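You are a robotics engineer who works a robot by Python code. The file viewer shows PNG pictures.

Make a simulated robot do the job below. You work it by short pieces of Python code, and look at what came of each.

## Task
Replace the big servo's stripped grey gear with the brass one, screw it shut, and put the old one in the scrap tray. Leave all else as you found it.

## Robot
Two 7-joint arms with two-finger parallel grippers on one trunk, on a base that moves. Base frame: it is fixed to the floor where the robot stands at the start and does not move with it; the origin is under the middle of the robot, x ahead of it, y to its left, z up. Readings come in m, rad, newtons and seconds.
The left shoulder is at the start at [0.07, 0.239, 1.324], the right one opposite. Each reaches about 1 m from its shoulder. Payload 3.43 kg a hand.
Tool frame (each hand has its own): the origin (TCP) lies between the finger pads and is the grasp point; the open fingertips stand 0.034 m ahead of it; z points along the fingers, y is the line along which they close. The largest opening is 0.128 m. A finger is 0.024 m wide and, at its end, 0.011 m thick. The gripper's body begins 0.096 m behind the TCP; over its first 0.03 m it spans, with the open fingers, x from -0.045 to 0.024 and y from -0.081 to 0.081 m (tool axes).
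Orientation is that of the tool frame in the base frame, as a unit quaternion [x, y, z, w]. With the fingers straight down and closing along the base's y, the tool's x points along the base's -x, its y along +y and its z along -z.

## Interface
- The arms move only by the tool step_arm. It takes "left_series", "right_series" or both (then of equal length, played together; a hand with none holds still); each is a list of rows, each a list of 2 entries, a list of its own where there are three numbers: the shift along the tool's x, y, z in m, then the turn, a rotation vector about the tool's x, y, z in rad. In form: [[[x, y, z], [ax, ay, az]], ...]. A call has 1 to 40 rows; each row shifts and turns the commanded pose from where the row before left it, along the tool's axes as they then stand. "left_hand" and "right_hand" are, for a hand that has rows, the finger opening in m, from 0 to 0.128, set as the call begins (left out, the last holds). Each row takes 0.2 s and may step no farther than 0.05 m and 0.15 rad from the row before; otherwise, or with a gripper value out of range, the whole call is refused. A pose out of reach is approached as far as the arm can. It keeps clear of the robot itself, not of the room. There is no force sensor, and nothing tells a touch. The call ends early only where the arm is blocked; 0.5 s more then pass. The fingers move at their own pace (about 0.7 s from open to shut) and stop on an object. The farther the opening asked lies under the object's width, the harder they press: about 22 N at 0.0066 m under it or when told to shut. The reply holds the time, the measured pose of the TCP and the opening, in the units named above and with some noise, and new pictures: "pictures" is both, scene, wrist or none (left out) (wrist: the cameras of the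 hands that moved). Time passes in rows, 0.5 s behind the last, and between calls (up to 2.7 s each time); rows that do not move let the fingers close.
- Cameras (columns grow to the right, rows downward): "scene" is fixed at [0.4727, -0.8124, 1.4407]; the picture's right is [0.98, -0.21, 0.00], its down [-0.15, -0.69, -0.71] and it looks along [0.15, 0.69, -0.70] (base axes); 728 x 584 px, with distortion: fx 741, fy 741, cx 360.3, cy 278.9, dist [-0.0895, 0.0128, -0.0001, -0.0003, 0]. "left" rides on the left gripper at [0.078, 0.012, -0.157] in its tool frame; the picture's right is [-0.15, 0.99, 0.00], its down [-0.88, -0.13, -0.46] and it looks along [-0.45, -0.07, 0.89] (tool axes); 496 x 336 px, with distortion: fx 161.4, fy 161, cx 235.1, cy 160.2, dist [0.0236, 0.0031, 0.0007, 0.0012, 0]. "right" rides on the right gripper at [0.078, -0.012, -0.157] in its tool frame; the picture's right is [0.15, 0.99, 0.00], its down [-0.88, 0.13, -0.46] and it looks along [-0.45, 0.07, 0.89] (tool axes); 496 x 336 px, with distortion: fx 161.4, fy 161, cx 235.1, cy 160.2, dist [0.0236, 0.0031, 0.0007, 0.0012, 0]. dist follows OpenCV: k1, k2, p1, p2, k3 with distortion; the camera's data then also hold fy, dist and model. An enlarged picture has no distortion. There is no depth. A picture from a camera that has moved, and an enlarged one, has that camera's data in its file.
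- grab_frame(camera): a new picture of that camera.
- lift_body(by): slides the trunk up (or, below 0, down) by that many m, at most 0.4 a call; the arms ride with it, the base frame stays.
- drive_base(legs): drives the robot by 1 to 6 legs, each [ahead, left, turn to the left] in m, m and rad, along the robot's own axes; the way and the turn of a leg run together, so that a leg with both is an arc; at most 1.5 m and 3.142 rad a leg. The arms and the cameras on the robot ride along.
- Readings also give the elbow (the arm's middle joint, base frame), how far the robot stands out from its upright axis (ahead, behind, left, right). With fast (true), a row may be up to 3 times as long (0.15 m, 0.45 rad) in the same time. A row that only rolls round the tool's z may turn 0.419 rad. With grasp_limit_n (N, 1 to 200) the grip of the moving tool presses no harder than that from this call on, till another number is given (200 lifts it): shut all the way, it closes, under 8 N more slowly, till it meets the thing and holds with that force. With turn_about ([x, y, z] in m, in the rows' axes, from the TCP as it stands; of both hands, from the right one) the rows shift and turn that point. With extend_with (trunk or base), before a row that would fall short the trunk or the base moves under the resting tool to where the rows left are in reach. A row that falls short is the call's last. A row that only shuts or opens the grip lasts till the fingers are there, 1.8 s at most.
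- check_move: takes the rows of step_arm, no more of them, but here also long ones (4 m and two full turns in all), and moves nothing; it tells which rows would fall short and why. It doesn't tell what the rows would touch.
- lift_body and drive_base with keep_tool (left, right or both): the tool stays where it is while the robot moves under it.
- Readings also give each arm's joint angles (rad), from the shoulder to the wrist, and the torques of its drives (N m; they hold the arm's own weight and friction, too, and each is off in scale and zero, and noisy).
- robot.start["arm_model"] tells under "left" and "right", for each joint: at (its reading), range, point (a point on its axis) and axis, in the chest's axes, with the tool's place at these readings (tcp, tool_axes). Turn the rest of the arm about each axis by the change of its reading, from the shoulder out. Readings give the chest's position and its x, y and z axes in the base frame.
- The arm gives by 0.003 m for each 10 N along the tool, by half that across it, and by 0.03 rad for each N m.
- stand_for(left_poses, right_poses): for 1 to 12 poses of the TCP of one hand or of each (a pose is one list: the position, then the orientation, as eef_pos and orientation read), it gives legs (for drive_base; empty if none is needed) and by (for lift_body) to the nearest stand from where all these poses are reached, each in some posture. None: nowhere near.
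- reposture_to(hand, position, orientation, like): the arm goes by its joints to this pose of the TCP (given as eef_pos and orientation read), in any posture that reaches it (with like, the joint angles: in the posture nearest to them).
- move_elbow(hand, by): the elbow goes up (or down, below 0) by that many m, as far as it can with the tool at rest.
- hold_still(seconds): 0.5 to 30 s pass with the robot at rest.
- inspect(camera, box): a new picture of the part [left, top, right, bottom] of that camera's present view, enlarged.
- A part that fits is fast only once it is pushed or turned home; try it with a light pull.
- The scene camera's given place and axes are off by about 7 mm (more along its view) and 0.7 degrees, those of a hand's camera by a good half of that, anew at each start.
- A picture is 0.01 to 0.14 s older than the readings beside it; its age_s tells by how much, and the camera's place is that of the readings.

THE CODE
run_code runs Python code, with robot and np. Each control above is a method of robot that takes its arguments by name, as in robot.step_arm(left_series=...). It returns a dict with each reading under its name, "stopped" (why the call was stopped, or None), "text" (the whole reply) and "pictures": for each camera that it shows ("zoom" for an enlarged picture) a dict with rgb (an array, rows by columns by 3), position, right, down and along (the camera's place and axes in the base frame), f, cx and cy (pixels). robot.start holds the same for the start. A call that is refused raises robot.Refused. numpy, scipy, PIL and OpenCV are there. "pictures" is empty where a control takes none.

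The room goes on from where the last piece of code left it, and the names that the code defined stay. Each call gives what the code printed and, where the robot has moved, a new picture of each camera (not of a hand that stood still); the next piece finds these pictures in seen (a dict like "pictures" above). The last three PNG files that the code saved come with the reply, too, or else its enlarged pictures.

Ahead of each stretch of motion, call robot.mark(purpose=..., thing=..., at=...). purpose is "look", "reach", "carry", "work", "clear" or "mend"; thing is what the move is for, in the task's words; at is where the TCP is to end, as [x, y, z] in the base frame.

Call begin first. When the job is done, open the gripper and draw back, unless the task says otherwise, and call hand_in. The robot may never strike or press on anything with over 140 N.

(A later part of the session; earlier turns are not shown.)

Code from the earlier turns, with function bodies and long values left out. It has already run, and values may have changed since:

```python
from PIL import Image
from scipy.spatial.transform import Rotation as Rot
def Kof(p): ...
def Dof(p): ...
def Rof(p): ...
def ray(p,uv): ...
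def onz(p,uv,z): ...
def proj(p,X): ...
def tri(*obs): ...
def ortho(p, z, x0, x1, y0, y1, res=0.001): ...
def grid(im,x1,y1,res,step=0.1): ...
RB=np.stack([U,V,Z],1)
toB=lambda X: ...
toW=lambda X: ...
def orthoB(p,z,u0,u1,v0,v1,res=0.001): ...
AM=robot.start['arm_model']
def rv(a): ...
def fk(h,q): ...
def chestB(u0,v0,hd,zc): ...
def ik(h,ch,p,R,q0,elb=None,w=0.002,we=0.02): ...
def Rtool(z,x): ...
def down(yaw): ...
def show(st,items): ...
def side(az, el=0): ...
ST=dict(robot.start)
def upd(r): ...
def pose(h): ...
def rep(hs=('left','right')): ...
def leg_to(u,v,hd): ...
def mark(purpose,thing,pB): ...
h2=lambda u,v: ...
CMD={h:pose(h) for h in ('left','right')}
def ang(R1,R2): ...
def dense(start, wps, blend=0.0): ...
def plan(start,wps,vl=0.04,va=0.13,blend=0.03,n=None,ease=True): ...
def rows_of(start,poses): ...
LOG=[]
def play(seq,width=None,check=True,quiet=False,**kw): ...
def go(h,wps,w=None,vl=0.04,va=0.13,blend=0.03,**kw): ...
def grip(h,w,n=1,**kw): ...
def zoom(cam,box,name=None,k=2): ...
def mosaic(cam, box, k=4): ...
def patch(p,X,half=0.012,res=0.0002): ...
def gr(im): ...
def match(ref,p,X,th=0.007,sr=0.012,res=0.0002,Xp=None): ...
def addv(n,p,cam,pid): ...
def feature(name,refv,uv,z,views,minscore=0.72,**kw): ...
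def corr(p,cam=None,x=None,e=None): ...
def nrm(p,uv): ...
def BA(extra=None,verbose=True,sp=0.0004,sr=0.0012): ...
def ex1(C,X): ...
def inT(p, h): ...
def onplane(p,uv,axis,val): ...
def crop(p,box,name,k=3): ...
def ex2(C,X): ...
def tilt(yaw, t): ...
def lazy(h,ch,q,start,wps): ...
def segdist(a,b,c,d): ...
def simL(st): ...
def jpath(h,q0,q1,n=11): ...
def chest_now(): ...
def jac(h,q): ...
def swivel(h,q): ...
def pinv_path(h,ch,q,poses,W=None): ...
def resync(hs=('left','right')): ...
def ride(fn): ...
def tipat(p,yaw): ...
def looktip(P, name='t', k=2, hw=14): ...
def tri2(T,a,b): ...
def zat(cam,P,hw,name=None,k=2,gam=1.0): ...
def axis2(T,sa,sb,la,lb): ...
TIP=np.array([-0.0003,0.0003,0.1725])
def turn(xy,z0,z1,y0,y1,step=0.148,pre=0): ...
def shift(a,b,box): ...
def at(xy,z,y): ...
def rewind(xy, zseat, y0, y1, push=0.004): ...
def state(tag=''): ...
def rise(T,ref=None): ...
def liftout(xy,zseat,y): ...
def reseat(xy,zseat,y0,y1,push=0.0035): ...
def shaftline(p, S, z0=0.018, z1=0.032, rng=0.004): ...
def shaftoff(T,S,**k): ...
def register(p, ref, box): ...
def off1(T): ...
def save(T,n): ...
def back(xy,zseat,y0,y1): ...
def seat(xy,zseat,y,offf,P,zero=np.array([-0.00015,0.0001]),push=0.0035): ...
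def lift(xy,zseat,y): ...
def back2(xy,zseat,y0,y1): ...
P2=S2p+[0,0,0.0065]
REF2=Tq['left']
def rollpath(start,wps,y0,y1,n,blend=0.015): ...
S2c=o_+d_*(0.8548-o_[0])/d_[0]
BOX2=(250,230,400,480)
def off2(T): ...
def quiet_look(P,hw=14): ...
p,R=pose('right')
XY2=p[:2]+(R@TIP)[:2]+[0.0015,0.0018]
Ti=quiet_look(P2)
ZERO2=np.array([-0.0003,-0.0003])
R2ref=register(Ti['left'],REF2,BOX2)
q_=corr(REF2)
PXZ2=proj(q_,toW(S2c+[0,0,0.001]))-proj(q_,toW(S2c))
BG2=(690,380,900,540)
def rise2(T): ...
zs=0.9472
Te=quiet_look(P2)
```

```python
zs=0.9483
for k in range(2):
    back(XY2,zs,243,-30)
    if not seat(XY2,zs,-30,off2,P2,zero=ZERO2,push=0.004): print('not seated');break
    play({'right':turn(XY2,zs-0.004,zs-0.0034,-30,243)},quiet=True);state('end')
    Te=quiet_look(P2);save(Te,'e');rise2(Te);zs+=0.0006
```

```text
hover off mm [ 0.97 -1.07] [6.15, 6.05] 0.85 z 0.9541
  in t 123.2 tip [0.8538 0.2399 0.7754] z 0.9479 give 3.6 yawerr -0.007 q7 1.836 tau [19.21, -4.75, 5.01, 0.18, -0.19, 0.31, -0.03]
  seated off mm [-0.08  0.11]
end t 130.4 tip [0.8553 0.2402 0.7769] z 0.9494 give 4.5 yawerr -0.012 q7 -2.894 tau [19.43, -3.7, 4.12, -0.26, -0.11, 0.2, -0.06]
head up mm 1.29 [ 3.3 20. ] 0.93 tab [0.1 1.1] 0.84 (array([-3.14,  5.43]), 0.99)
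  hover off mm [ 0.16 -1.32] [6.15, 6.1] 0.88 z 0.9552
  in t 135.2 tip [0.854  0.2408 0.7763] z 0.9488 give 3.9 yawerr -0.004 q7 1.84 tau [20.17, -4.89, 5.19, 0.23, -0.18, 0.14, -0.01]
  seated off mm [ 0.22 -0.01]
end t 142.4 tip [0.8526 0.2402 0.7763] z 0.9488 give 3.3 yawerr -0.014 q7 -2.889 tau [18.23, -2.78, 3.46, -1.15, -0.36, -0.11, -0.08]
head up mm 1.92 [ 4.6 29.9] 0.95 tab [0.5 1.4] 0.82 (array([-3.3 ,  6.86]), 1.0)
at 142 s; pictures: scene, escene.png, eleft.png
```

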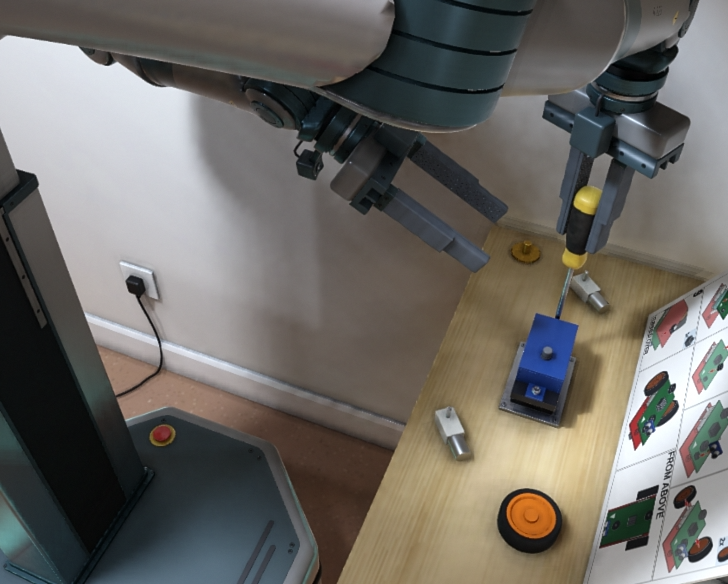

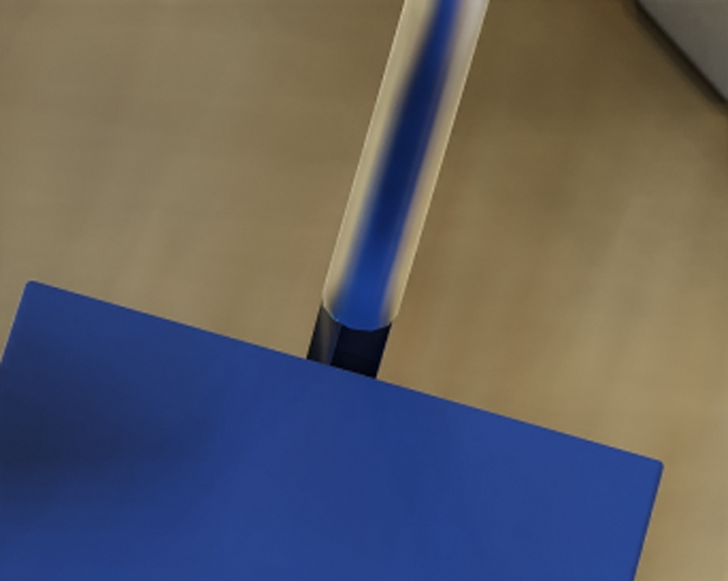

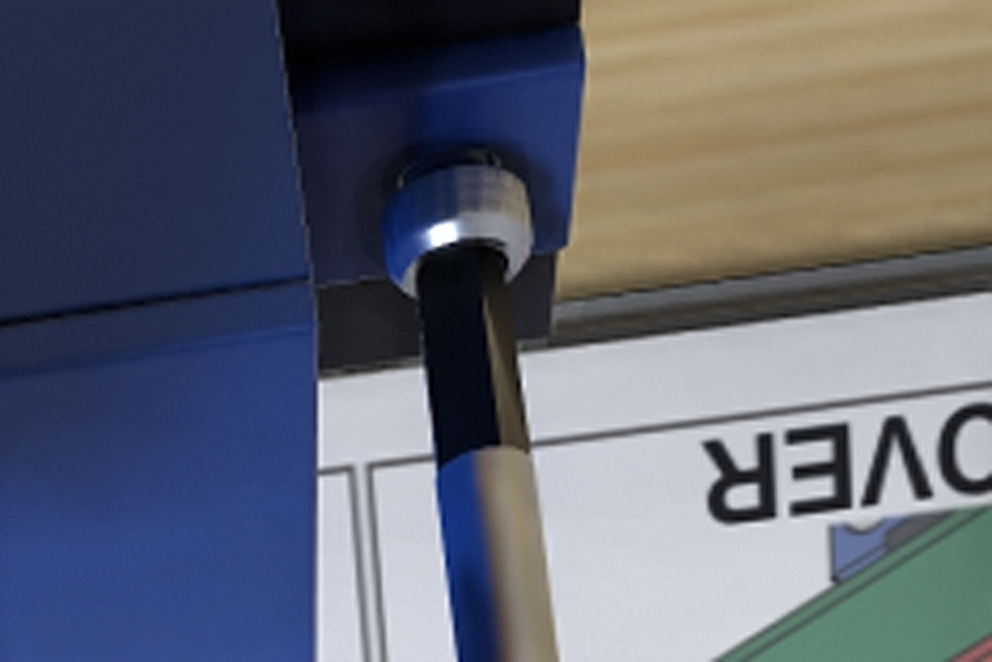

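```python
zs=0.9492
for k,ye in enumerate((243,247)):
    back(XY2,zs,243,-30)
    if not seat(XY2,zs,-30,off2,P2,zero=ZERO2,push=0.0035): print('not seated');break
    play({'right':turn(XY2,zs-0.0035,zs-0.0029,-30,ye)},quiet=True);state('end')
    Te=quiet_look(P2);save(Te,'e');rise2(Te);zs+=0.0006
```

```text
hover off mm [ 0.91 -1.8 ] [6.15, 6.1] 0.85 z 0.9552
  in t 146.9 tip [0.8546 0.2406 0.7763] z 0.9488 give 3.1 yawerr -0.009 q7 1.857 tau [19.51, -3.78, 5.12, 0.02, -0.23, 0.09, -0.02]
  seated off mm [0.02 0.17]
end t 154.0 tip [0.8549 0.24   0.777 ] z 0.9495 give 3.2 yawerr -0.012 q7 -2.887 tau [18.17, -2.26, 4.23, -1.49, -0.15, 0.0, -0.03]
head up mm 2.5 [ 5.9 38.9] 0.92 tab [0.4 1.5] 0.77 (array([-2.22,  3.99]), 0.99)
  hover off mm [-0.54 -2.32] [6.15, 6.15] 0.62 z 0.9549
  in t 159.0 tip [0.8552 0.2411 0.7768] z 0.9493 give 3.0 yawerr -0.012 q7 1.852 tau [18.48, -3.15, 4.49, -0.49, -0.2, 0.03, -0.07]
  seated off mm [0.02 0.1 ]
end t 166.1 tip [0.8539 0.2403 0.7778] z 0.9503 give 3.4 yawerr -0.011 q7 -2.951 tau [18.27, -0.53, 2.92, -1.34, -0.36, -0.34, -0.05]
head up mm 3.13 [ 6.8 48.6] 0.94 tab [0.2 1.7] 0.75 (array([-4.35,  5.03]), 0.99)
at 166 s; pictures: scene, right, escene.png, eleft.png
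```

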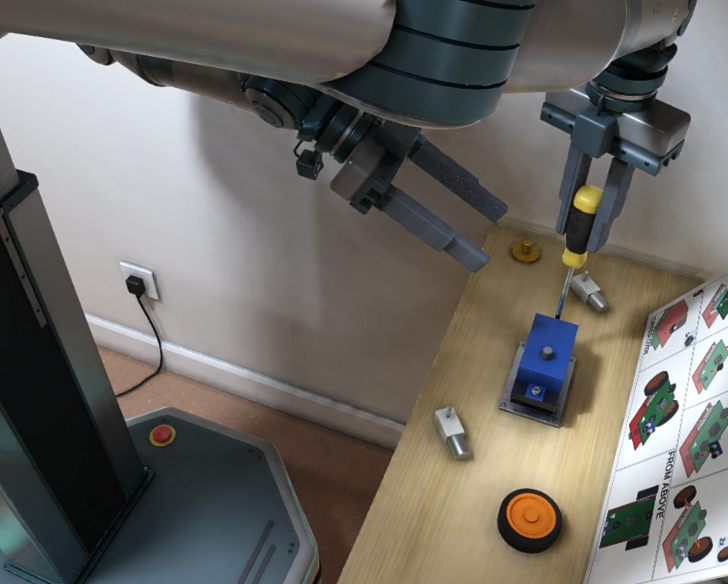

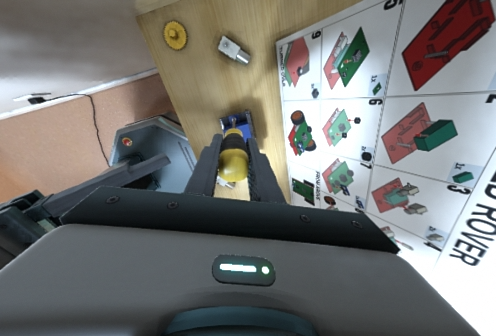

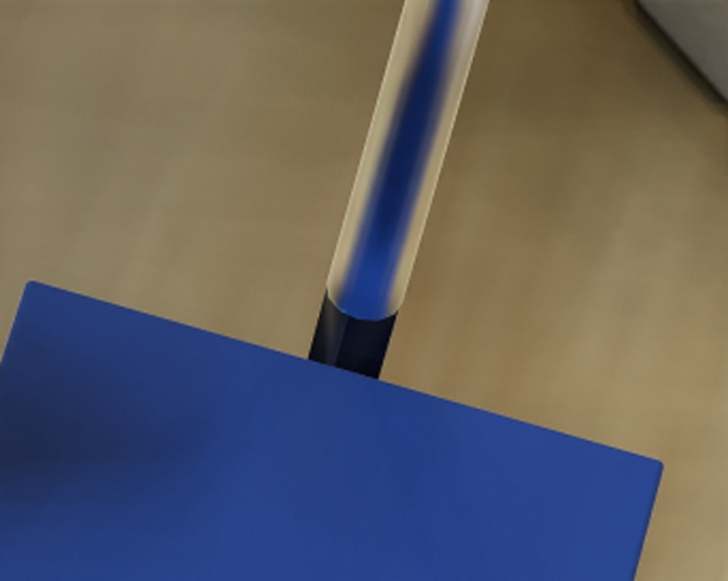

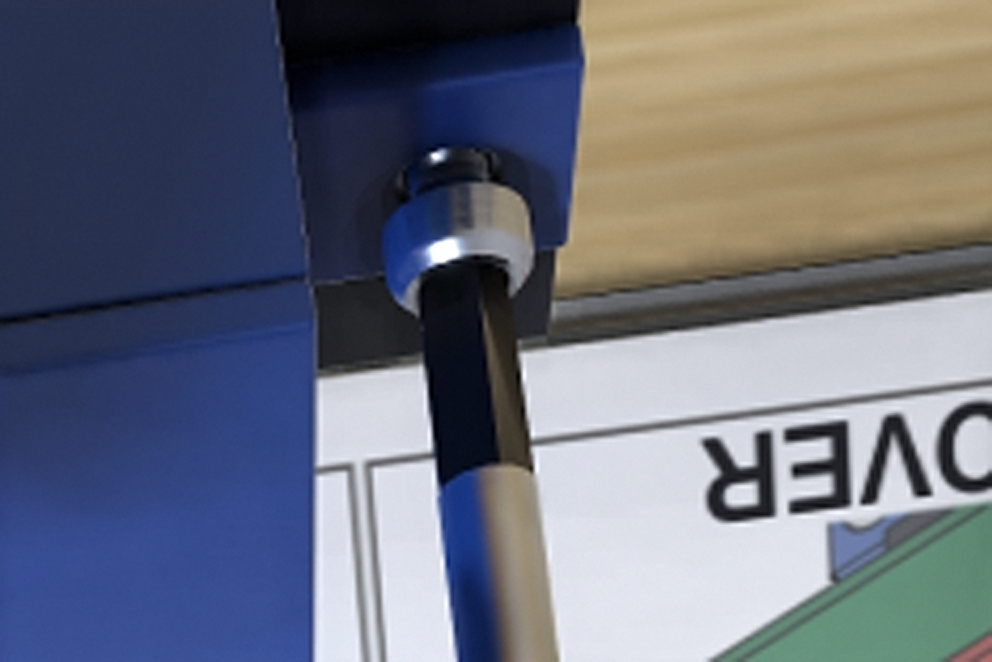

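```python
zs=0.9502
back(XY2,zs,247,154)
if seat(XY2,zs,154,off2,P2,zero=ZERO2,push=0.0028):
    play({'right':turn(XY2,zs-0.0028,zs-0.0026,154,245)},quiet=True);state('end')
    Te=quiet_look(P2);save(Te,'e');rise2(Te)
```

```text
hover off mm [ 0.05 -3.72] [6.15, 6.15] 0.43 z 0.9544
Traceback (most recent call last):
  File "code68", line 4, in <module>
    if seat(XY2,zs,154,off2,P2,zero=ZERO2,push=0.0028):
       ~~~~^^^^^^^^^^^^^^^^^^^^^^^^^^^^^^^^^^^^^^^^^^^
  File "code57", line 19, in seat
    if np.abs(o).max()>0.0035: save(T,'h');raise RuntimeError('large offset')
                                           ^^^^^^^^^^^^^^^^^^^^^^^^^^^^^^^^^^
RuntimeError: large offset
at 168 s; pictures: scene, right, hscene.png, hleft.png
```

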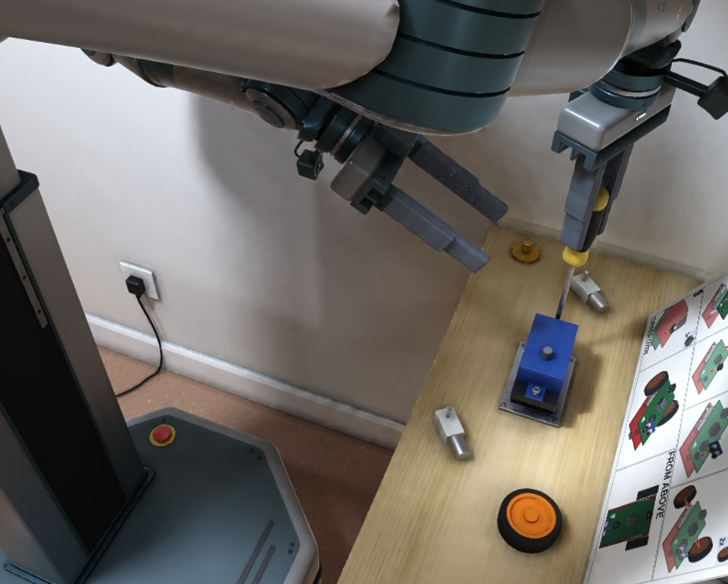

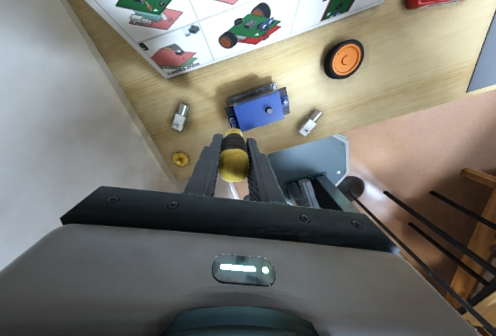

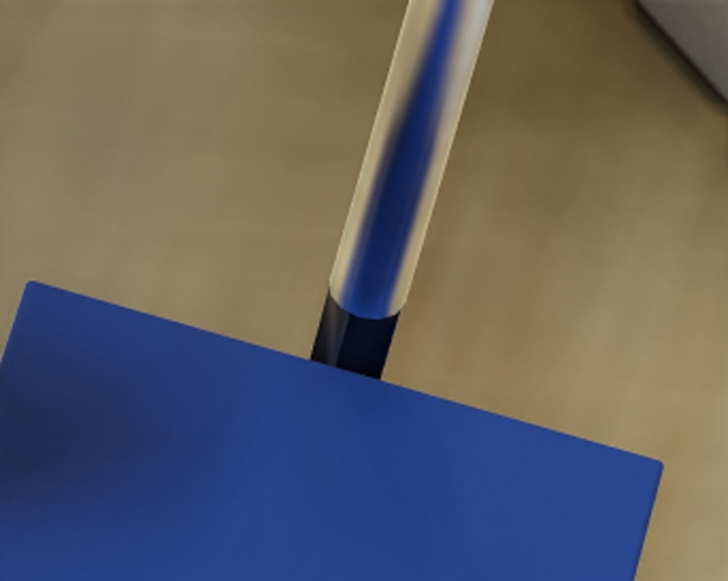

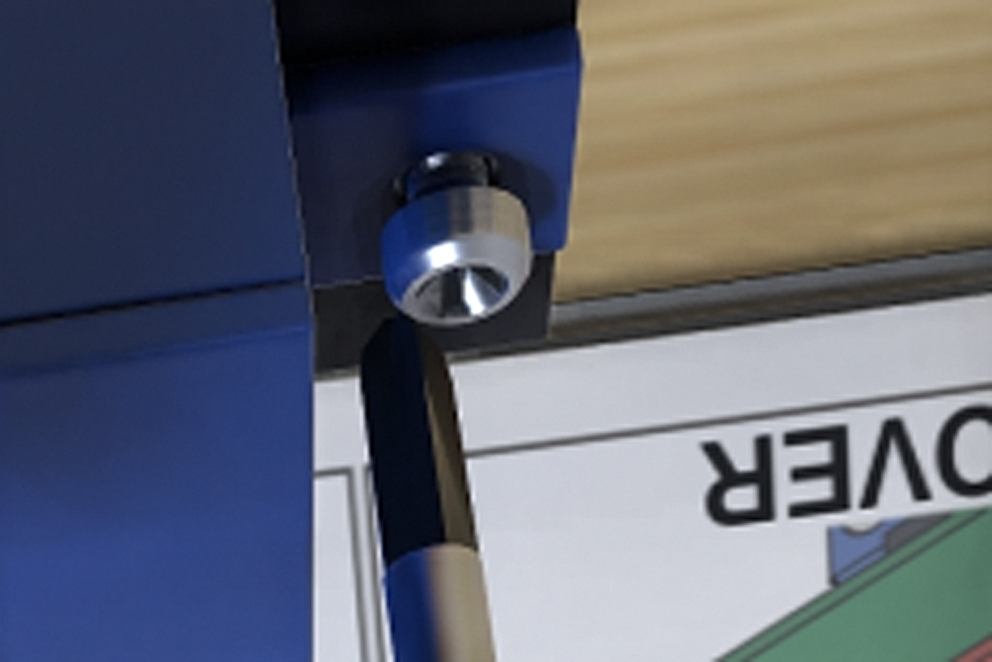

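```python
Th=quiet_look(P2);rise2(Th);state('hover');print(CMD['right'][0],ST['chest position'],[l[0]['chest position'] for l in LOG[::8]])
BOX2=(250,200,345,480)
o,w,sc=off2(Th);print(o,w,sc)
def seat(zseat,y,offf,P,zero,push=0.0035,lim=0.0045):
    # re-base the tracked aim on the readings, centre by the pictures, go in; gives the new xy
    T=quiet_look(P);o,w,sc=offf(T);o=o-zero;p,R=pose('right');print('  hover off mm',(o*1000).round(2),w,sc[1],'z',p[2].round(4),'aim drift',((p-CMD['right'][0])*1000).round(1))
    if np.abs(o).max()>lim: save(T,'h');raise RuntimeError('large offset')
    CMD['right']=(p,CMD['right'][1]);xy=p[:2]+(CMD['right'][1]@(TIP*[1,1,0]))[:2]-o
    ps=[at(xy,max(p[2],zseat+0.005),y)]*(1 if np.abs(o).max()<0.001 else 2)+[at(xy,zseat+0.002,y),at(xy,zseat-0.001,y),at(xy,zseat-push,y)]
    play({'right':ps},quiet=True);state('  in')
    T=quiet_look(P);o,w,sc=offf(T);print('  seated off mm',((o-zero)*1000).round(2))
    ok=pose('right')[0][2]<zseat+0.0016 and np.abs(o-zero).max()<0.0009
    if not ok: save(T,'h')
    return xy if ok else None
xy=seat(zs,154,off2,P2,ZERO2,push=0.004)
if xy is not None:
    play({'right':turn(xy,zs-0.004,zs-0.0038,154,245)},quiet=True);state('end')
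    Te=quiet_look(P2);save(Te,'e');rise2(Te)
```

```text
head up mm 3.3 [ 6.2 51.4] 0.69 tab [-0.7  1.5] 0.73 (array([-4.9,  8.9]), 0.99)
hover t 168.2 tip [0.8538 0.2367 0.7819] z 0.9544 give -2.8 yawerr -0.011 q7 -1.33 tau [23.99, -4.42, 7.89, -0.75, -0.09, 0.0, 0.04]
[0.855  0.2405 0.9572] [0.2476, -0.198, 1.4015] [[0.1092, -0.5272, 1.3255], [0.246, -0.1981, 1.4019], [0.2445, -0.1982, 1.4001], [0.2442, -0.1977, 1.3999], [0.2451, -0.1976, 1.4044], [0.2459, -0.1983, 1.4012]]
[-0.0003 -0.004 ] [6.15, 6.15] (array([-6.29,  9.11]), 0.85)
  hover off mm [ 0.05 -3.72] [6.15, 6.15] 0.86 z 0.9544 aim drift [-0.5 -3.3 -2.8]
  in t 169.6 tip [0.8534 0.2402 0.7775] z 0.95 give 3.8 yawerr -0.014 q7 -1.34 tau [20.25, -3.59, 4.98, -1.09, -0.15, 0.03, -0.06]
  seated off mm [-0.07  0.34]
end t 172.2 tip [0.8547 0.2406 0.7786] z 0.9511 give 4.7 yawerr -0.016 q7 -2.927 tau [19.17, -3.38, 4.57, -1.02, -0.14, 0.03, -0.04]
head up mm 3.14 [13.7 48. ] 0.93 tab [0.5 0.4] 0.69 (array([-2.79,  6.74]), 1.0)
at 172 s; pictures: scene, right, escene.png, eleft.png
```

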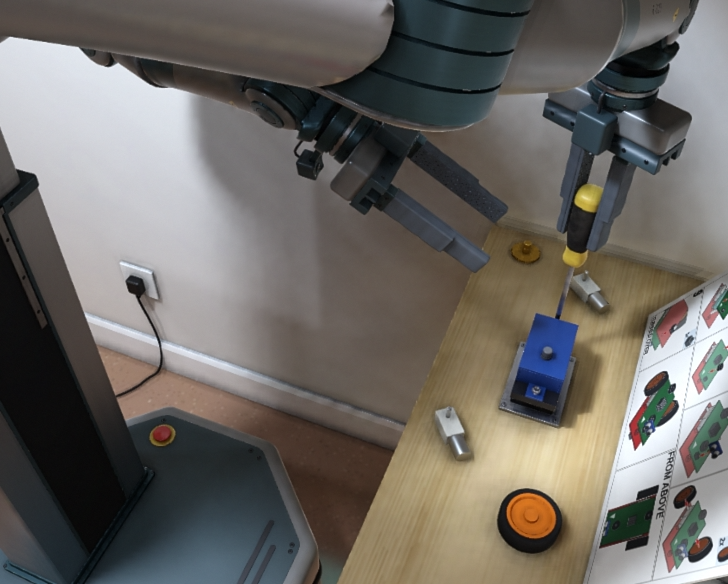

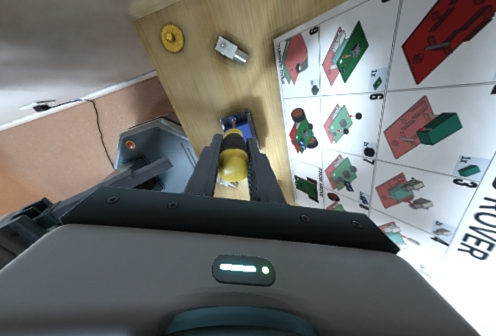

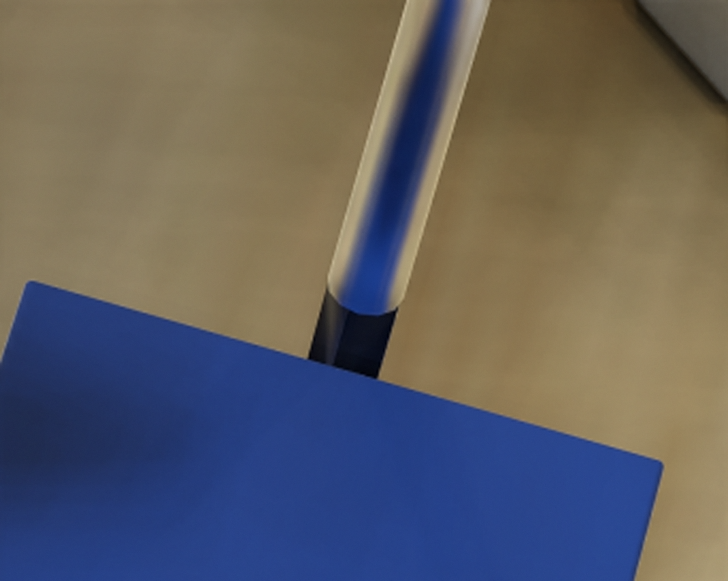

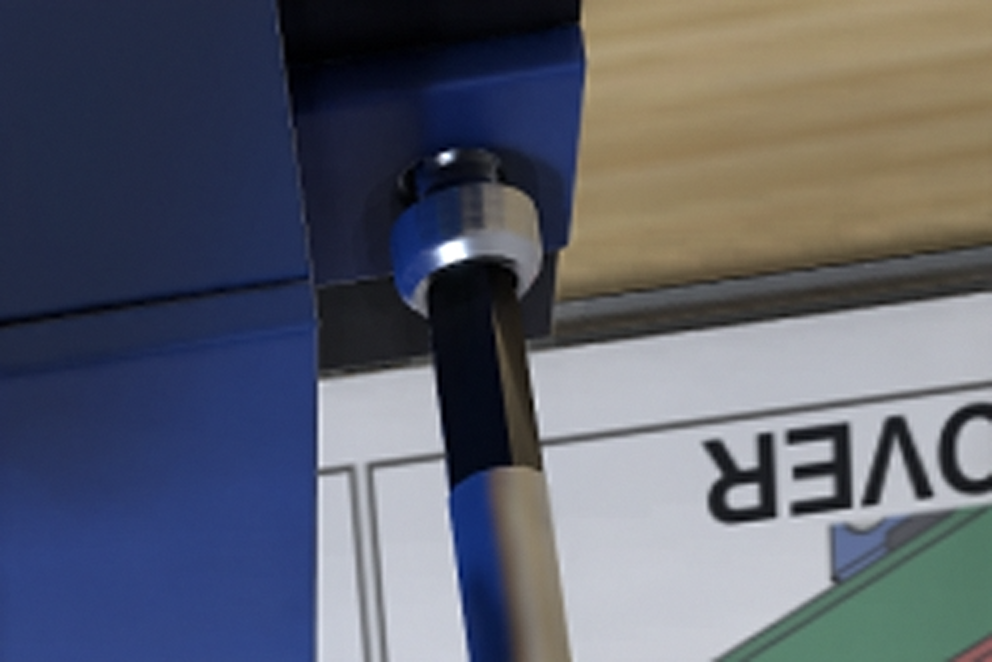

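```python
ch=chest_now();print(ch[0]);qL=np.array(ST['left_joint angles'])
CV=np.array([0.8543,0.1868,0.8095]);CD=np.array([0.785,0.305,0.8095-0.0488]);GS=np.array([0.8537,0.1684,0.806])
def runL(q,cur,steps):
    for n,wps in steps:
        ps=plan(cur,wps);o=pinv_path('left',ch,q,ps);q=o[-1];cur=(np.array(wps[-1][0]),wps[-1][1]);o=np.array(o)
        E=np.array([ch[1]@fk('left',a)[2][3]+ch[0] for a in o])
        print('  ',n,q.round(2),'sw',round(swivel('left',q)),'elb v max',E[:,1].max().round(3),'q2min',o[:,1].min().round(2),'q6min',o[:,5].min().round(2),'q4min',o[:,3].min().round(2),'q7max',o[:,6].max().round(2))
    return q,cur
steps=[('cover',[(CV,down(90))]),('cdown',[(CV+[0,0,0.055],down(90)),(CD+[0,0,0.09],down(90)),(CD,down(90))]),('grey',[(CD+[0,0,0.09],down(90)),(GS+[0,-0.01,0.055],tilt(90,15)),(GS+[0,-0.005,0.02],tilt(90,15))]),('tray',[(GS+[0,-0.005,0.07],tilt(90,15)),([0.94,-0.15,0.85],tilt(-15,15)),([0.945,-0.155,0.77],tilt(-15,15))]),('brass',[([0.94,-0.15,0.87],tilt(-15,15)),([0.84,0.15,0.88],tilt(40,15)),([0.786,0.405,0.83],tilt(90,15)),([0.786,0.405,0.76],tilt(90,15))]),('back',[([0.786,0.405,0.86],tilt(90,15)),(GS+[0,-0.005,0.06],tilt(90,15)),(GS+[0,-0.005,0.02],tilt(90,15))])]
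for ev in (0.17,0.24,0.30):
    q1,e,pts=ik('left',ch,CV+[0,0,0.06],down(90),np.array([0.4,0.1,-0.2,1.6,0.2,-1.8,1.7]),elb=np.array([0.55,ev,1.02]),we=0.05);print(q1.round(2),round(e,4),pts[3].round(2),round(swivel('left',q1)))
    runL(q1,(CV+[0,0,0.06],down(90)),steps)
    if ev==0.24: jpath('left',qL,q1);qcov=q1
```

```text
[ 0.3145 -0.0252  1.4008]
[ 0.29 -0.11  0.03  1.69 -0.12 -1.98  1.51] 0.0001 [0.53 0.17 1.  ] -8
   cover [ 0.26 -0.1   0.04  1.56 -0.11 -1.81  1.52] sw -8 elb v max 0.175 q2min -0.1 q6min -1.9 q4min 1.56 q7max 1.52
   cdown [ 0.1   0.04  0.19  1.62  0.02 -1.72  1.38] sw 1 elb v max 0.241 q2min -0.1 q6min -1.99 q4min 1.6 q7max 1.52
   grey [ 0.27 -0.13 -0.15  1.54 -0.36 -1.85  1.65] sw -6 elb v max 0.241 q2min -0.14 q6min -1.97 q4min 1.54 q7max 1.65
   tray [ 0.62 -0.3  -0.73  0.73  0.09 -1.16  0.49] sw 15 elb v max 0.154 q2min -0.3 q6min -1.97 q4min 0.73 q7max 1.63
   brass [ 0.1   0.16  0.14  1.56 -0.11 -1.64  1.4 ] sw 12 elb v max 0.294 q2min -0.28 q6min -1.9 q4min 0.83 q7max 1.4
   back [ 0.27 -0.13 -0.15  1.54 -0.36 -1.85  1.65] sw -6 elb v max 0.297 q2min -0.14 q6min -1.97 q4min 1.54 q7max 1.65
[ 0.3   0.08 -0.18  1.69  0.13 -1.98  1.76] 0.0001 [0.54 0.24 1.  ] 8
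   cover [ 0.27  0.08 -0.18  1.56  0.12 -1.81  1.75] sw 9 elb v max 0.244 q2min 0.08 q6min -1.89 q4min 1.56 q7max 1.76
   cdown [ 0.08  0.23 -0.04  1.62  0.23 -1.69  1.62] sw 19 elb v max 0.319 q2min 0.08 q6min -1.97 q4min 1.6 q7max 1.76
   grey [ 0.31  0.04 -0.37  1.54 -0.11 -1.91  1.87] sw 10 elb v max 0.319 q2min 0.03 q6min -2.0 q4min 1.54 q7max 1.87
   tray [ 0.69 -0.25 -0.96  0.73  0.29 -1.14  0.6 ] sw 30 elb v max 0.221 q2min -0.25 q6min -2.03 q4min 0.73 q7max 1.86
   brass [ 0.1   0.37 -0.13  1.56  0.12 -1.64  1.67] sw 31 elb v max 0.378 q2min -0.22 q6min -1.89 q4min 0.83 q7max 1.67
   back [ 0.32  0.05 -0.39  1.54 -0.09 -1.91  1.89] sw 12 elb v max 0.382 q2min 0.05 q6min -2.02 q4min 1.54 q7max 1.89
0.0 [0.734 0.203 0.934] z [ 0.87  0.01 -0.5 ] minz 0.907 maxu 0.771 elb [0.22 0.32 1.02]
0.1 [0.793 0.2   1.003] z [ 0.98  0.   -0.17] minz 0.927 maxu 0.831 elb [0.25 0.31 1.  ]
0.2 [0.827 0.171 1.065] z [ 0.99 -0.12  0.1 ] minz 0.942 maxu 0.868 elb [0.28 0.31 0.99]
0.3 [0.841 0.121 1.1  ] z [ 0.91 -0.33  0.26] minz 0.953 maxu 0.893 elb [0.31 0.3  0.98]
0.4 [0.846 0.066 1.102] z [ 0.79 -0.56  0.26] minz 0.957 maxu 0.904 elb [0.34 0.29 0.98]
0.5 [0.85  0.022 1.069] z [ 0.66 -0.74  0.1 ] minz 0.957 maxu 0.907 elb [0.37 0.28 0.98]
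0.6 [0.856 0.002 1.013] z [ 0.55 -0.82 -0.16] minz 0.948 maxu 0.902 elb [0.41 0.28 0.98]
0.7 [0.864 0.014 0.949] z [ 0.44 -0.76 -0.47] minz 0.888 maxu 0.89 elb [0.44 0.27 0.98]
0.8 [0.869 0.057 0.896] z [ 0.33 -0.57 -0.75] minz 0.837 maxu 0.916 elb [0.47 0.26 0.98]
0.9 [0.867 0.12  0.867] z [ 0.19 -0.3  -0.94] minz 0.818 maxu 0.943 elb [0.51 0.25 0.99]
1.0 [0.854 0.187 0.87 ] z [-0. -0. -1.] minz 0.836 maxu 0.935 elb [0.54 0.24 1.  ]
[ 0.34  0.22 -0.35  1.69  0.33 -1.94  1.96] 0.0 [0.55 0.3  1.01] 21
   cover [ 0.31  0.21 -0.37  1.56  0.3  -1.77  1.93] sw 22 elb v max 0.298 q2min 0.21 q6min -1.85 q4min 1.56 q7max 1.94
   cdown [ 0.11  0.38 -0.23  1.62  0.39 -1.63  1.8 ] sw 32 elb v max 0.379 q2min 0.21 q6min -1.92 q4min 1.6 q7max 1.94
   grey [ 0.37  0.15 -0.54  1.54  0.08 -1.91  2.04] sw 22 elb v max 0.38 q2min 0.15 q6min -1.99 q4min 1.54 q7max 2.04
   tray [ 0.74 -0.22 -1.13  0.73  0.42 -1.11  0.68] sw 40 elb v max 0.267 q2min -0.22 q6min -2.03 q4min 0.73 q7max 2.04
   brass [ 0.14  0.54 -0.36  1.56  0.3  -1.6   1.87] sw 46 elb v max 0.439 q2min -0.19 q6min -1.85 q4min 0.83 q7max 1.89
   back [ 0.39  0.18 -0.59  1.54  0.13 -1.9   2.09] sw 25 elb v max 0.445 q2min 0.18 q6min -2.01 q4min 1.54 q7max 2.09
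at 172 s; pictures: none, as the robot has not moved
```

```python
def lean(R,d): return rv([0,-np.radians(d),0])@R
def predict(h,ps,show=True):
    ch=chest_now();o=np.array(pinv_path(h,ch,ST[h+'_joint angles'],ps));lo,hi=np.array(AM[h]['range']).T
    E=np.array([ch[1]@fk(h,a)[2][3]+ch[0] for a in o]);m=np.minimum(o-lo,hi-o).min(0)
    if show: print(h,'end',o[-1].round(2),'sw',round(swivel(h,o[-1])),'margins',m.round(2),'elbow v max',E[:,1].max().round(3),'end',E[-1].round(2))
    return m.min(),E[:,1].max()
c=CMD['right'];RPARK=(np.array([0.74,-0.36,1.005]),down(222))
ps=plan(c,[(c[0]+[0,0,0.062],down(243)),([0.84,0.05,1.01],down(238)),RPARK],blend=0.015,vl=0.045)
m,_=predict('right',ps);print([(round(float(p[1]),3),round(float(p[2]-0.1725),3)) for p,R in ps[:6]])
if m>-0.02:
    mark('clear','cover screw',RPARK[0]);play({'right':ps})
```

```text
right end [ 1.49  1.13 -2.    2.23  1.22 -1.2  -2.7 ] sw 107 margins [1.48 0.01 0.57 0.29 1.37 0.66 0.08] elbow v max -0.068 end [ 0.59 -0.63  1.37]
[(0.241, 0.796), (0.23, 0.836), (0.186, 0.836), (0.141, 0.837), (0.097, 0.837), (0.052, 0.837)]
right rows 16 err mm [-8.3  1.4  0.1] rot [-0.0025  0.0031 -0.0103]
t 176.7 stopped None
right p [ 0.7317 -0.3586  1.0051] z [-0.003 -0.002 -1.   ] x [ 0.75   0.661 -0.004] w 0.029 elb [ 0.596 -0.638  1.374] 
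   q [1.478, 1.124, -2.002, 2.262, 1.194, -1.211, -2.641] tau [15.32, 2.12, 8.06, 1.5, -0.19, 0.02, 0.0]
at 177 s; pictures: scene, right
```

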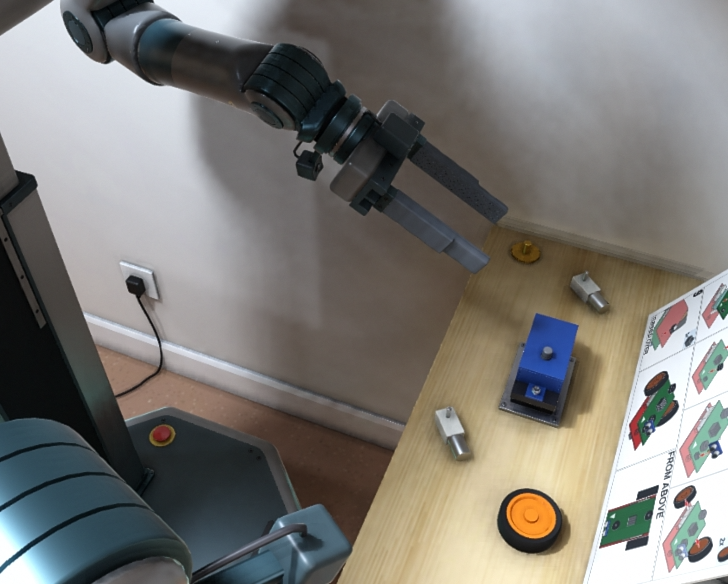

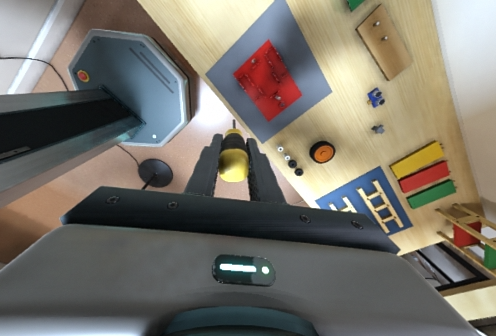

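```python
resync()
print('floor disc',toB(onz(corr(seen['right'],'right'),(155,172),0.02)))
ch=chest_now();qL=np.array(ST['left_joint angles'])
PRE=(np.array([0.838,0.19,0.885]),lean(down(90),12))
q1,e,pts=ik('left',ch,*PRE,qcov,elb=np.array([0.53,0.225,1.02]),we=0.05);print(q1.round(2),e,pts[3],swivel('left',q1))
jpath('left',qL,q1)
steps=[('cover',[(CV+[0,0,0.045],down(90)),(CV,down(90))]),('cdown',[(CV+[0,0,0.048],down(90)),(CD+[0,-0.02,0.09],lean(down(90),6)),(CD+[0,0,0.03],down(90)),(CD,down(90))]),('grey',[(CD+[0,0,0.06],down(90)),([0.82,0.2,0.87],tilt(30,20)),(GS+[0,0,0.05],tilt(0,20)),(GS+[0,0,0.02],tilt(0,20))]),('tray',[(GS+[0,0,0.06],tilt(0,20)),([0.93,-0.15,0.85],tilt(-20,20)),([0.935,-0.15,0.77],tilt(-20,20))]),('brass',[([0.93,-0.15,0.87],tilt(-20,20)),([0.84,0.15,0.88],tilt(30,20)),([0.786,0.40,0.83],tilt(85,20)),([0.786,0.405,0.76],tilt(85,20))]),('back',[([0.786,0.40,0.85],tilt(80,20)),(GS+[0,0,0.06],tilt(0,20)),(GS+[0,0,0.02],tilt(0,20))])]
runL(q1,PRE,steps);
```

```text
floor disc [-0.1643 -0.4009  0.02  ]
[ 0.16  0.05 -0.13  1.9   0.05 -1.85  1.71] 0.00018895974267196455 [0.4792 0.234  0.9881] 4.997701209790367
0.0 [0.734 0.202 0.933] z [ 0.87  0.01 -0.5 ] minz 0.905 maxu 0.77 elb [0.21 0.32 1.02]
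0.1 [0.787 0.202 1.007] z [ 0.98  0.01 -0.18] minz 0.931 maxu 0.825 elb [0.24 0.31 1.01]
0.2 [0.815 0.176 1.073] z [ 0.99 -0.1   0.1 ] minz 0.95 maxu 0.856 elb [0.26 0.3  1.  ]
0.3 [0.825 0.13  1.114] z [ 0.92 -0.29  0.27] minz 0.965 maxu 0.877 elb [0.29 0.29 0.99]
0.4 [0.827 0.078 1.121] z [ 0.82 -0.51  0.28] minz 0.972 maxu 0.885 elb [0.32 0.29 0.99]
0.5 [0.83  0.035 1.095] z [ 0.71 -0.69  0.14] minz 0.973 maxu 0.888 elb [0.34 0.28 0.98]
0.6 [0.836 0.014 1.044] z [ 0.63 -0.77 -0.1 ] minz 0.975 maxu 0.887 elb [0.37 0.27 0.98]
0.7 [0.846 0.024 0.983] z [ 0.56 -0.73 -0.4 ] minz 0.923 maxu 0.879 elb [0.4  0.26 0.98]
0.8 [0.854 0.063 0.928] z [ 0.48 -0.55 -0.68] minz 0.868 maxu 0.898 elb [0.42 0.25 0.98]
0.9 [0.853 0.124 0.893] z [ 0.37 -0.29 -0.88] minz 0.839 maxu 0.91 elb [0.45 0.24 0.98]
1.0 [0.838 0.19  0.885] z [ 0.21  0.   -0.98] minz 0.841 maxu 0.897 elb [0.48 0.23 0.99]
   cover [ 0.26  0.03 -0.13  1.54  0.07 -1.8   1.69] sw 5 elb v max 0.232 q2min 0.03 q6min -1.91 q4min 1.54 q7max 1.71
   cdown [ 0.09  0.19  0.01  1.6   0.19 -1.69  1.56] sw 15 elb v max 0.297 q2min 0.03 q6min -1.93 q4min 1.59 q7max 1.7
   grey [ 0.25  0.42 -0.65  1.79  0.27 -1.45  0.68] sw 38 elb v max 0.374 q2min 0.19 q6min -1.85 q4min 1.65 q7max 1.57
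   tray [ 0.59 -0.19 -0.92  0.9   0.19 -1.12  0.53] sw 25 elb v max 0.373 q2min -0.19 q6min -1.56 q4min 0.9 q7max 0.69
   brass [ 0.08  0.31 -0.09  1.56 -0.04 -1.61  1.55] sw 26 elb v max 0.347 q2min -0.17 q6min -1.82 q4min 0.98 q7max 1.55
   back [ 0.24  0.4  -0.63  1.79  0.26 -1.46  0.66] sw 37 elb v max 0.373 q2min 0.32 q6min -1.82 q4min 1.62 q7max 1.53
at 177 s; pictures: none, as the robot has not moved
```

```python
def dev(q0,q1):
    P=np.array([fk('left',q0+(q1-q0)*s)[0] for s in np.linspace(0,1,21)]);a,b=P[0],P[-1];t=np.clip((P-a)@(b-a)/((b-a)@(b-a)),0,1)
    return np.linalg.norm(P-a-t[:,None]*(b-a),axis=1).max(),min(a[2],b[2])-P[:,2].min()
res=[]
for p in [(0.84,0.19,0.90),(0.84,0.17,0.93),(0.85,0.15,0.95),(0.85,0.19,0.95),(0.86,0.17,0.98)]:
    for ln in (12,25,40):
        for ev in (0.17,0.2):
            R=lean(down(90),ln);q1,e,pts=ik('left',ch,np.array(p),R,qcov,elb=np.array([0.48,ev,1.0]),we=0.05)
            d=dev(qL,q1);print(p,ln,ev,q1.round(2),round(e,4),round(swivel('left',q1)),np.round(d,3))
```

```text
(0.84, 0.19, 0.9) 12 0.17 [ 0.17 -0.1   0.02  1.93 -0.1  -1.88  1.51] 0.0 -7 [0.25 0.  ]
(0.84, 0.19, 0.9) 12 0.2 [ 0.17 -0.03 -0.05  1.93 -0.03 -1.89  1.6 ] 0.0 -1 [0.251 0.   ]
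(0.84, 0.19, 0.9) 25 0.17 [ 0.04 -0.1   0.02  2.03 -0.09 -1.64  1.5 ] 0.0002 -8 [0.243 0.   ]
(0.84, 0.19, 0.9) 25 0.2 [ 0.04 -0.02 -0.06  2.03 -0.04 -1.64  1.61] 0.0002 -1 [0.244 0.   ]
(0.84, 0.19, 0.9) 40 0.17 [-0.1  -0.11  0.02  2.08 -0.06 -1.28  1.49] 0.0004 -9 [0.221 0.   ]
(0.84, 0.19, 0.9) 40 0.2 [-0.1  -0.01 -0.07  2.08 -0.06 -1.29  1.62] 0.0004 -1 [0.221 0.   ]
(0.84, 0.17, 0.93) 12 0.17 [ 0.2  -0.1  -0.04  1.98 -0.11 -1.97  1.57] 0.0 -6 [0.242 0.001]
(0.84, 0.17, 0.93) 12 0.2 [ 0.21 -0.03 -0.11  1.98 -0.03 -1.98  1.66] 0.0 0 [0.246 0.002]
(0.84, 0.17, 0.93) 25 0.17 [ 0.07 -0.09 -0.06  2.09 -0.11 -1.73  1.57] 0.0001 -6 [0.241 0.   ]
(0.84, 0.17, 0.93) 25 0.2 [ 0.08 -0.01 -0.13  2.09 -0.05 -1.74  1.67] 0.0001 0 [0.244 0.   ]
(0.84, 0.17, 0.93) 40 0.17 [-0.08 -0.08 -0.07  2.15 -0.11 -1.38  1.58] 0.0004 -7 [0.224 0.   ]
(0.84, 0.17, 0.93) 40 0.2 [-0.07  0.01 -0.15  2.15 -0.09 -1.39  1.7 ] 0.0004 0 [0.226 0.   ]
(0.85, 0.15, 0.95) 12 0.17 [ 0.28  0.1  -0.28  1.97  0.12 -2.01  1.89] 0.0025 11 [0.244 0.   ]
(0.85, 0.15, 0.95) 12 0.2 [ 0.29  0.12 -0.3   1.97  0.15 -2.01  1.92] 0.0016 12 [0.246 0.   ]
(0.85, 0.15, 0.95) 25 0.17 [ 0.12 -0.09 -0.12  2.09 -0.12 -1.79  1.63] 0.0001 -5 [0.231 0.   ]
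(0.85, 0.15, 0.95) 25 0.2 [ 0.13 -0.01 -0.19  2.09 -0.07 -1.79  1.73] 0.0001 1 [0.234 0.   ]
(0.85, 0.15, 0.95) 40 0.17 [-0.03 -0.06 -0.15  2.16 -0.15 -1.44  1.65] 0.0003 -5 [0.217 0.   ]
(0.85, 0.15, 0.95) 40 0.2 [-0.01  0.02 -0.22  2.16 -0.12 -1.46  1.77] 0.0003 1 [0.221 0.   ]
(0.85, 0.19, 0.95) 12 0.17 [ 0.26  0.12 -0.18  1.98  0.14 -2.01  1.8 ] 0.0024 10 [0.254 0.   ]
(0.85, 0.19, 0.95) 12 0.2 [ 0.27  0.13 -0.2   1.99  0.16 -2.01  1.83] 0.0016 12 [0.255 0.   ]
(0.85, 0.19, 0.95) 25 0.17 [ 0.12 -0.1   0.01  2.1  -0.1  -1.78  1.51] 0.0001 -7 [0.24 0.  ]
(0.85, 0.19, 0.95) 25 0.2 [ 0.12 -0.02 -0.06  2.1  -0.04 -1.79  1.61] 0.0001 -1 [0.243 0.   ]
(0.85, 0.19, 0.95) 40 0.17 [-0.03 -0.11  0.    2.17 -0.07 -1.44  1.5 ] 0.0003 -8 [0.225 0.   ]
(0.85, 0.19, 0.95) 40 0.2 [-0.03 -0.01 -0.07  2.17 -0.05 -1.45  1.62] 0.0003 -1 [0.227 0.   ]
(0.86, 0.17, 0.98) 12 0.17 [ 0.41  0.31 -0.45  1.99  0.41 -2.01  2.16] 0.0017 28 [0.263 0.   ]
(0.86, 0.17, 0.98) 12 0.2 [ 0.41  0.32 -0.45  1.99  0.41 -2.01  2.16] 0.0015 28 [0.263 0.   ]
(0.86, 0.17, 0.98) 25 0.17 [ 0.18 -0.1  -0.06  2.12 -0.11 -1.87  1.57] 0.0 -6 [0.228 0.   ]
(0.86, 0.17, 0.98) 25 0.2 [ 0.19 -0.03 -0.12  2.12 -0.05 -1.88  1.66] 0.0 0 [0.233 0.   ]
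(0.86, 0.17, 0.98) 40 0.17 [ 0.03 -0.09 -0.07  2.2  -0.11 -1.53  1.57] 0.0002 -6 [0.217 0.   ]
(0.86, 0.17, 0.98) 40 0.2 [ 0.04 -0.   -0.14  2.2  -0.09 -1.54  1.68] 0.0002 0 [0.221 0.   ]
at 177 s; pictures: none, as the robot has not moved
```

```python
for p in [(0.82,0.18,0.93),(0.83,0.17,0.96),(0.84,0.15,0.98)]:
    for ln in (50,60,68):
        R=lean(down(90),ln);q1,e,pts=ik('left',ch,np.array(p),R,qcov,elb=np.array([0.35,0.19,1.0]),we=0.05)
        d=dev(qL,q1);print(p,ln,q1.round(2),round(e,4),round(swivel('left',q1)),np.round(d,3),pts[3].round(2))
```

```text
(0.82, 0.18, 0.93) 50 [-0.22 -0.04 -0.08  2.19 -0.09 -1.1   1.61] 0.0001 -6 [0.206 0.   ] [0.32 0.19 0.98]
(0.82, 0.18, 0.93) 60 [-0.3  -0.04 -0.08  2.15 -0.11 -0.8   1.62] 0.0002 -6 [0.178 0.   ] [0.28 0.19 0.99]
(0.82, 0.18, 0.93) 68 [-0.35 -0.04 -0.07  2.09 -0.13 -0.56  1.64] 0.0003 -7 [0.156 0.   ] [0.26 0.2  0.99]
(0.83, 0.17, 0.96) 50 [-0.17 -0.04 -0.11  2.24 -0.12 -1.2   1.63] 0.0001 -5 [0.201 0.   ] [0.34 0.19 0.98]
(0.83, 0.17, 0.96) 60 [-0.26 -0.04 -0.11  2.2  -0.15 -0.91  1.65] 0.0002 -6 [0.175 0.   ] [0.3  0.2  0.98]
(0.83, 0.17, 0.96) 68 [-0.31 -0.03 -0.11  2.15 -0.18 -0.67  1.69] 0.0002 -7 [0.153 0.   ] [0.28 0.2  0.99]
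(0.84, 0.15, 0.98) 50 [-0.12 -0.05 -0.17  2.25 -0.18 -1.27  1.68] 0.0 -5 [0.196 0.   ] [0.36 0.19 0.98]
(0.84, 0.15, 0.98) 60 [-0.21 -0.03 -0.18  2.22 -0.22 -0.99  1.72] 0.0001 -6 [0.171 0.   ] [0.32 0.19 0.98]
(0.84, 0.15, 0.98) 68 [-0.27 -0.02 -0.18  2.18 -0.27 -0.75  1.77] 0.0002 -7 [0.15 0.  ] [0.3  0.2  0.98]
at 177 s; pictures: none, as the robot has not moved
```

```python
MID=(np.array([0.825,0.18,0.94]),lean(down(90),60))
q1,e,pts=ik('left',ch,*MID,qcov,elb=np.array([0.35,0.19,1.0]),we=0.05);print(q1,dev(qL,q1));jpath('left',qL,q1,6)
def quat(R): return [float(a) for a in Rot.from_matrix(RB@R).as_quat()]
mark('reach','servo cover',CV)
r=upd(robot.reposture_to(hand='left',position=[float(a) for a in toW(MID[0])],orientation=quat(MID[1]),like=[float(a) for a in q1]));rep(('left',))
CMD['left']=MID;print((pose('left')[0]-MID[0])*1000)
ps=plan(CMD['left'],[(np.array([0.845,0.187,0.885]),lean(down(90),14)),(CV+[0,0,0.048],down(90))]);predict('left',ps)
```

```text
[-0.2834 -0.0403 -0.0765  2.1638 -0.1077 -0.8385  1.6186] (np.float64(0.1781609898877111), np.float64(0.0))
0.0 [0.734 0.202 0.933] z [ 0.87  0.01 -0.5 ] minz 0.905 maxu 0.77 elb [0.21 0.32 1.02]
0.2 [0.783 0.217 1.042] z [ 1.    0.09 -0.04] minz 0.944 maxu 0.822 elb [0.23 0.29 1.01]
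0.4 [0.795 0.17  1.109] z [ 0.97 -0.09  0.24] minz 0.969 maxu 0.841 elb [0.24 0.27 1.  ]
0.6 [0.806 0.112 1.094] z [ 0.93 -0.32  0.17] minz 0.978 maxu 0.855 elb [0.26 0.24 0.99]
0.8 [0.823 0.107 1.017] z [ 0.93 -0.33 -0.16] minz 0.95 maxu 0.861 elb [0.27 0.22 0.99]
1.0 [0.825 0.18  0.94 ] z [ 0.87  0.   -0.5 ] minz 0.88 maxu 0.88 elb [0.29 0.19 0.99]
t 183.6 stopped None
left p [0.8246 0.1805 0.9393] z [ 0.866 -0.    -0.5  ] x [ 0.001 -1.     0.002] w 0.0751 elb [0.287 0.194 0.985] 
   q [-0.291, -0.03, -0.075, 2.182, -0.099, -0.843, 1.625] tau [6.33, -0.59, 0.37, 9.2, 0.13, 1.07, 0.07]
[-0.3988  0.4679 -0.7   ]
left end [ 0.28 -0.05 -0.02  1.67 -0.05 -1.95  1.58] sw -3 margins [0.89 0.35 2.49 0.34 2.76 0.06 1.38] elbow v max 0.196 end [0.53 0.19 1.  ]
at 184 s; pictures: scene, left
```

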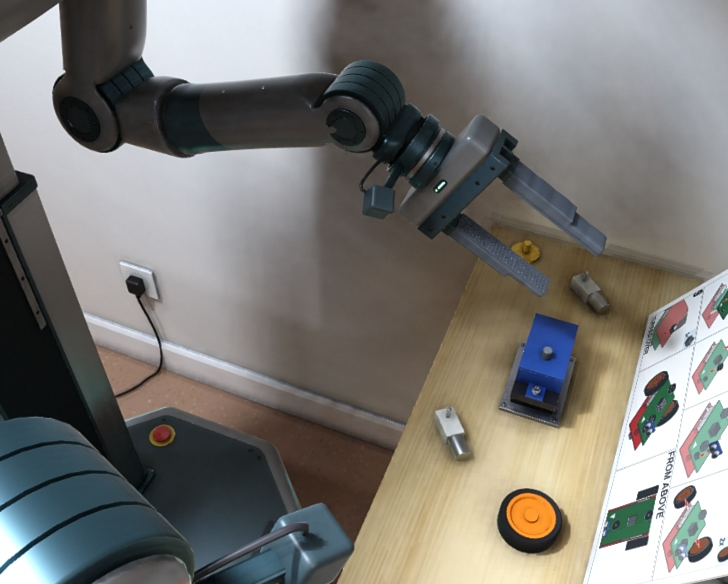

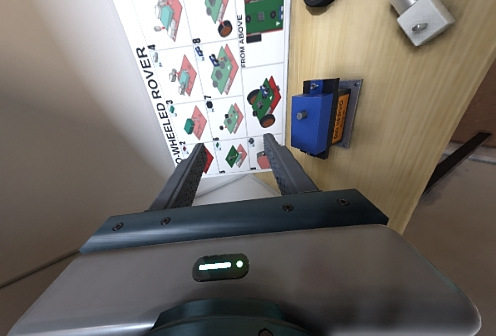

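```python
ps=plan(CMD['left'],[(np.array([0.845,0.187,0.875]),lean(down(90),14)),(CV+[0,0,0.03],down(90))]);m,ev=predict('left',ps)
if m>0.05: play({'left':ps})
cL=zoom('left',[165,90,305,200],'cL');cS=zoom('scene',[480,270,620,430],'cS',k=1)
mL6=mosaic('left',[60,0,440,215],3);addv('mL6',mL6,'left','L6');addv('cL',cL,'left','L6')
Image.fromarray(mL6['rgb']).save('m1.png')
```

```text
left end [ 0.27 -0.05 -0.02  1.63 -0.05 -1.9   1.58] sw -3 margins [0.89 0.35 2.49 0.34 2.76 0.11 1.38] elbow v max 0.196 end [0.52 0.19 1.  ]
left rows 10 err mm [-1.9 -0.1  1.1] rot [ 0.0018 -0.0009 -0.0001]
t 186.1 stopped None
left p [0.8524 0.1867 0.8406] z [ 0.001  0.002 -1.   ] x [-0.    -1.    -0.002] w 0.0751 elb [0.522 0.195 0.999] 
   q [0.257, -0.045, -0.019, 1.651, -0.042, -1.902, 1.583] tau [18.53, -0.29, 0.19, 8.33, 0.11, 0.07, 0.02]
at 186 s; pictures: scene, left, cL.png, cS.png, m1.png
```

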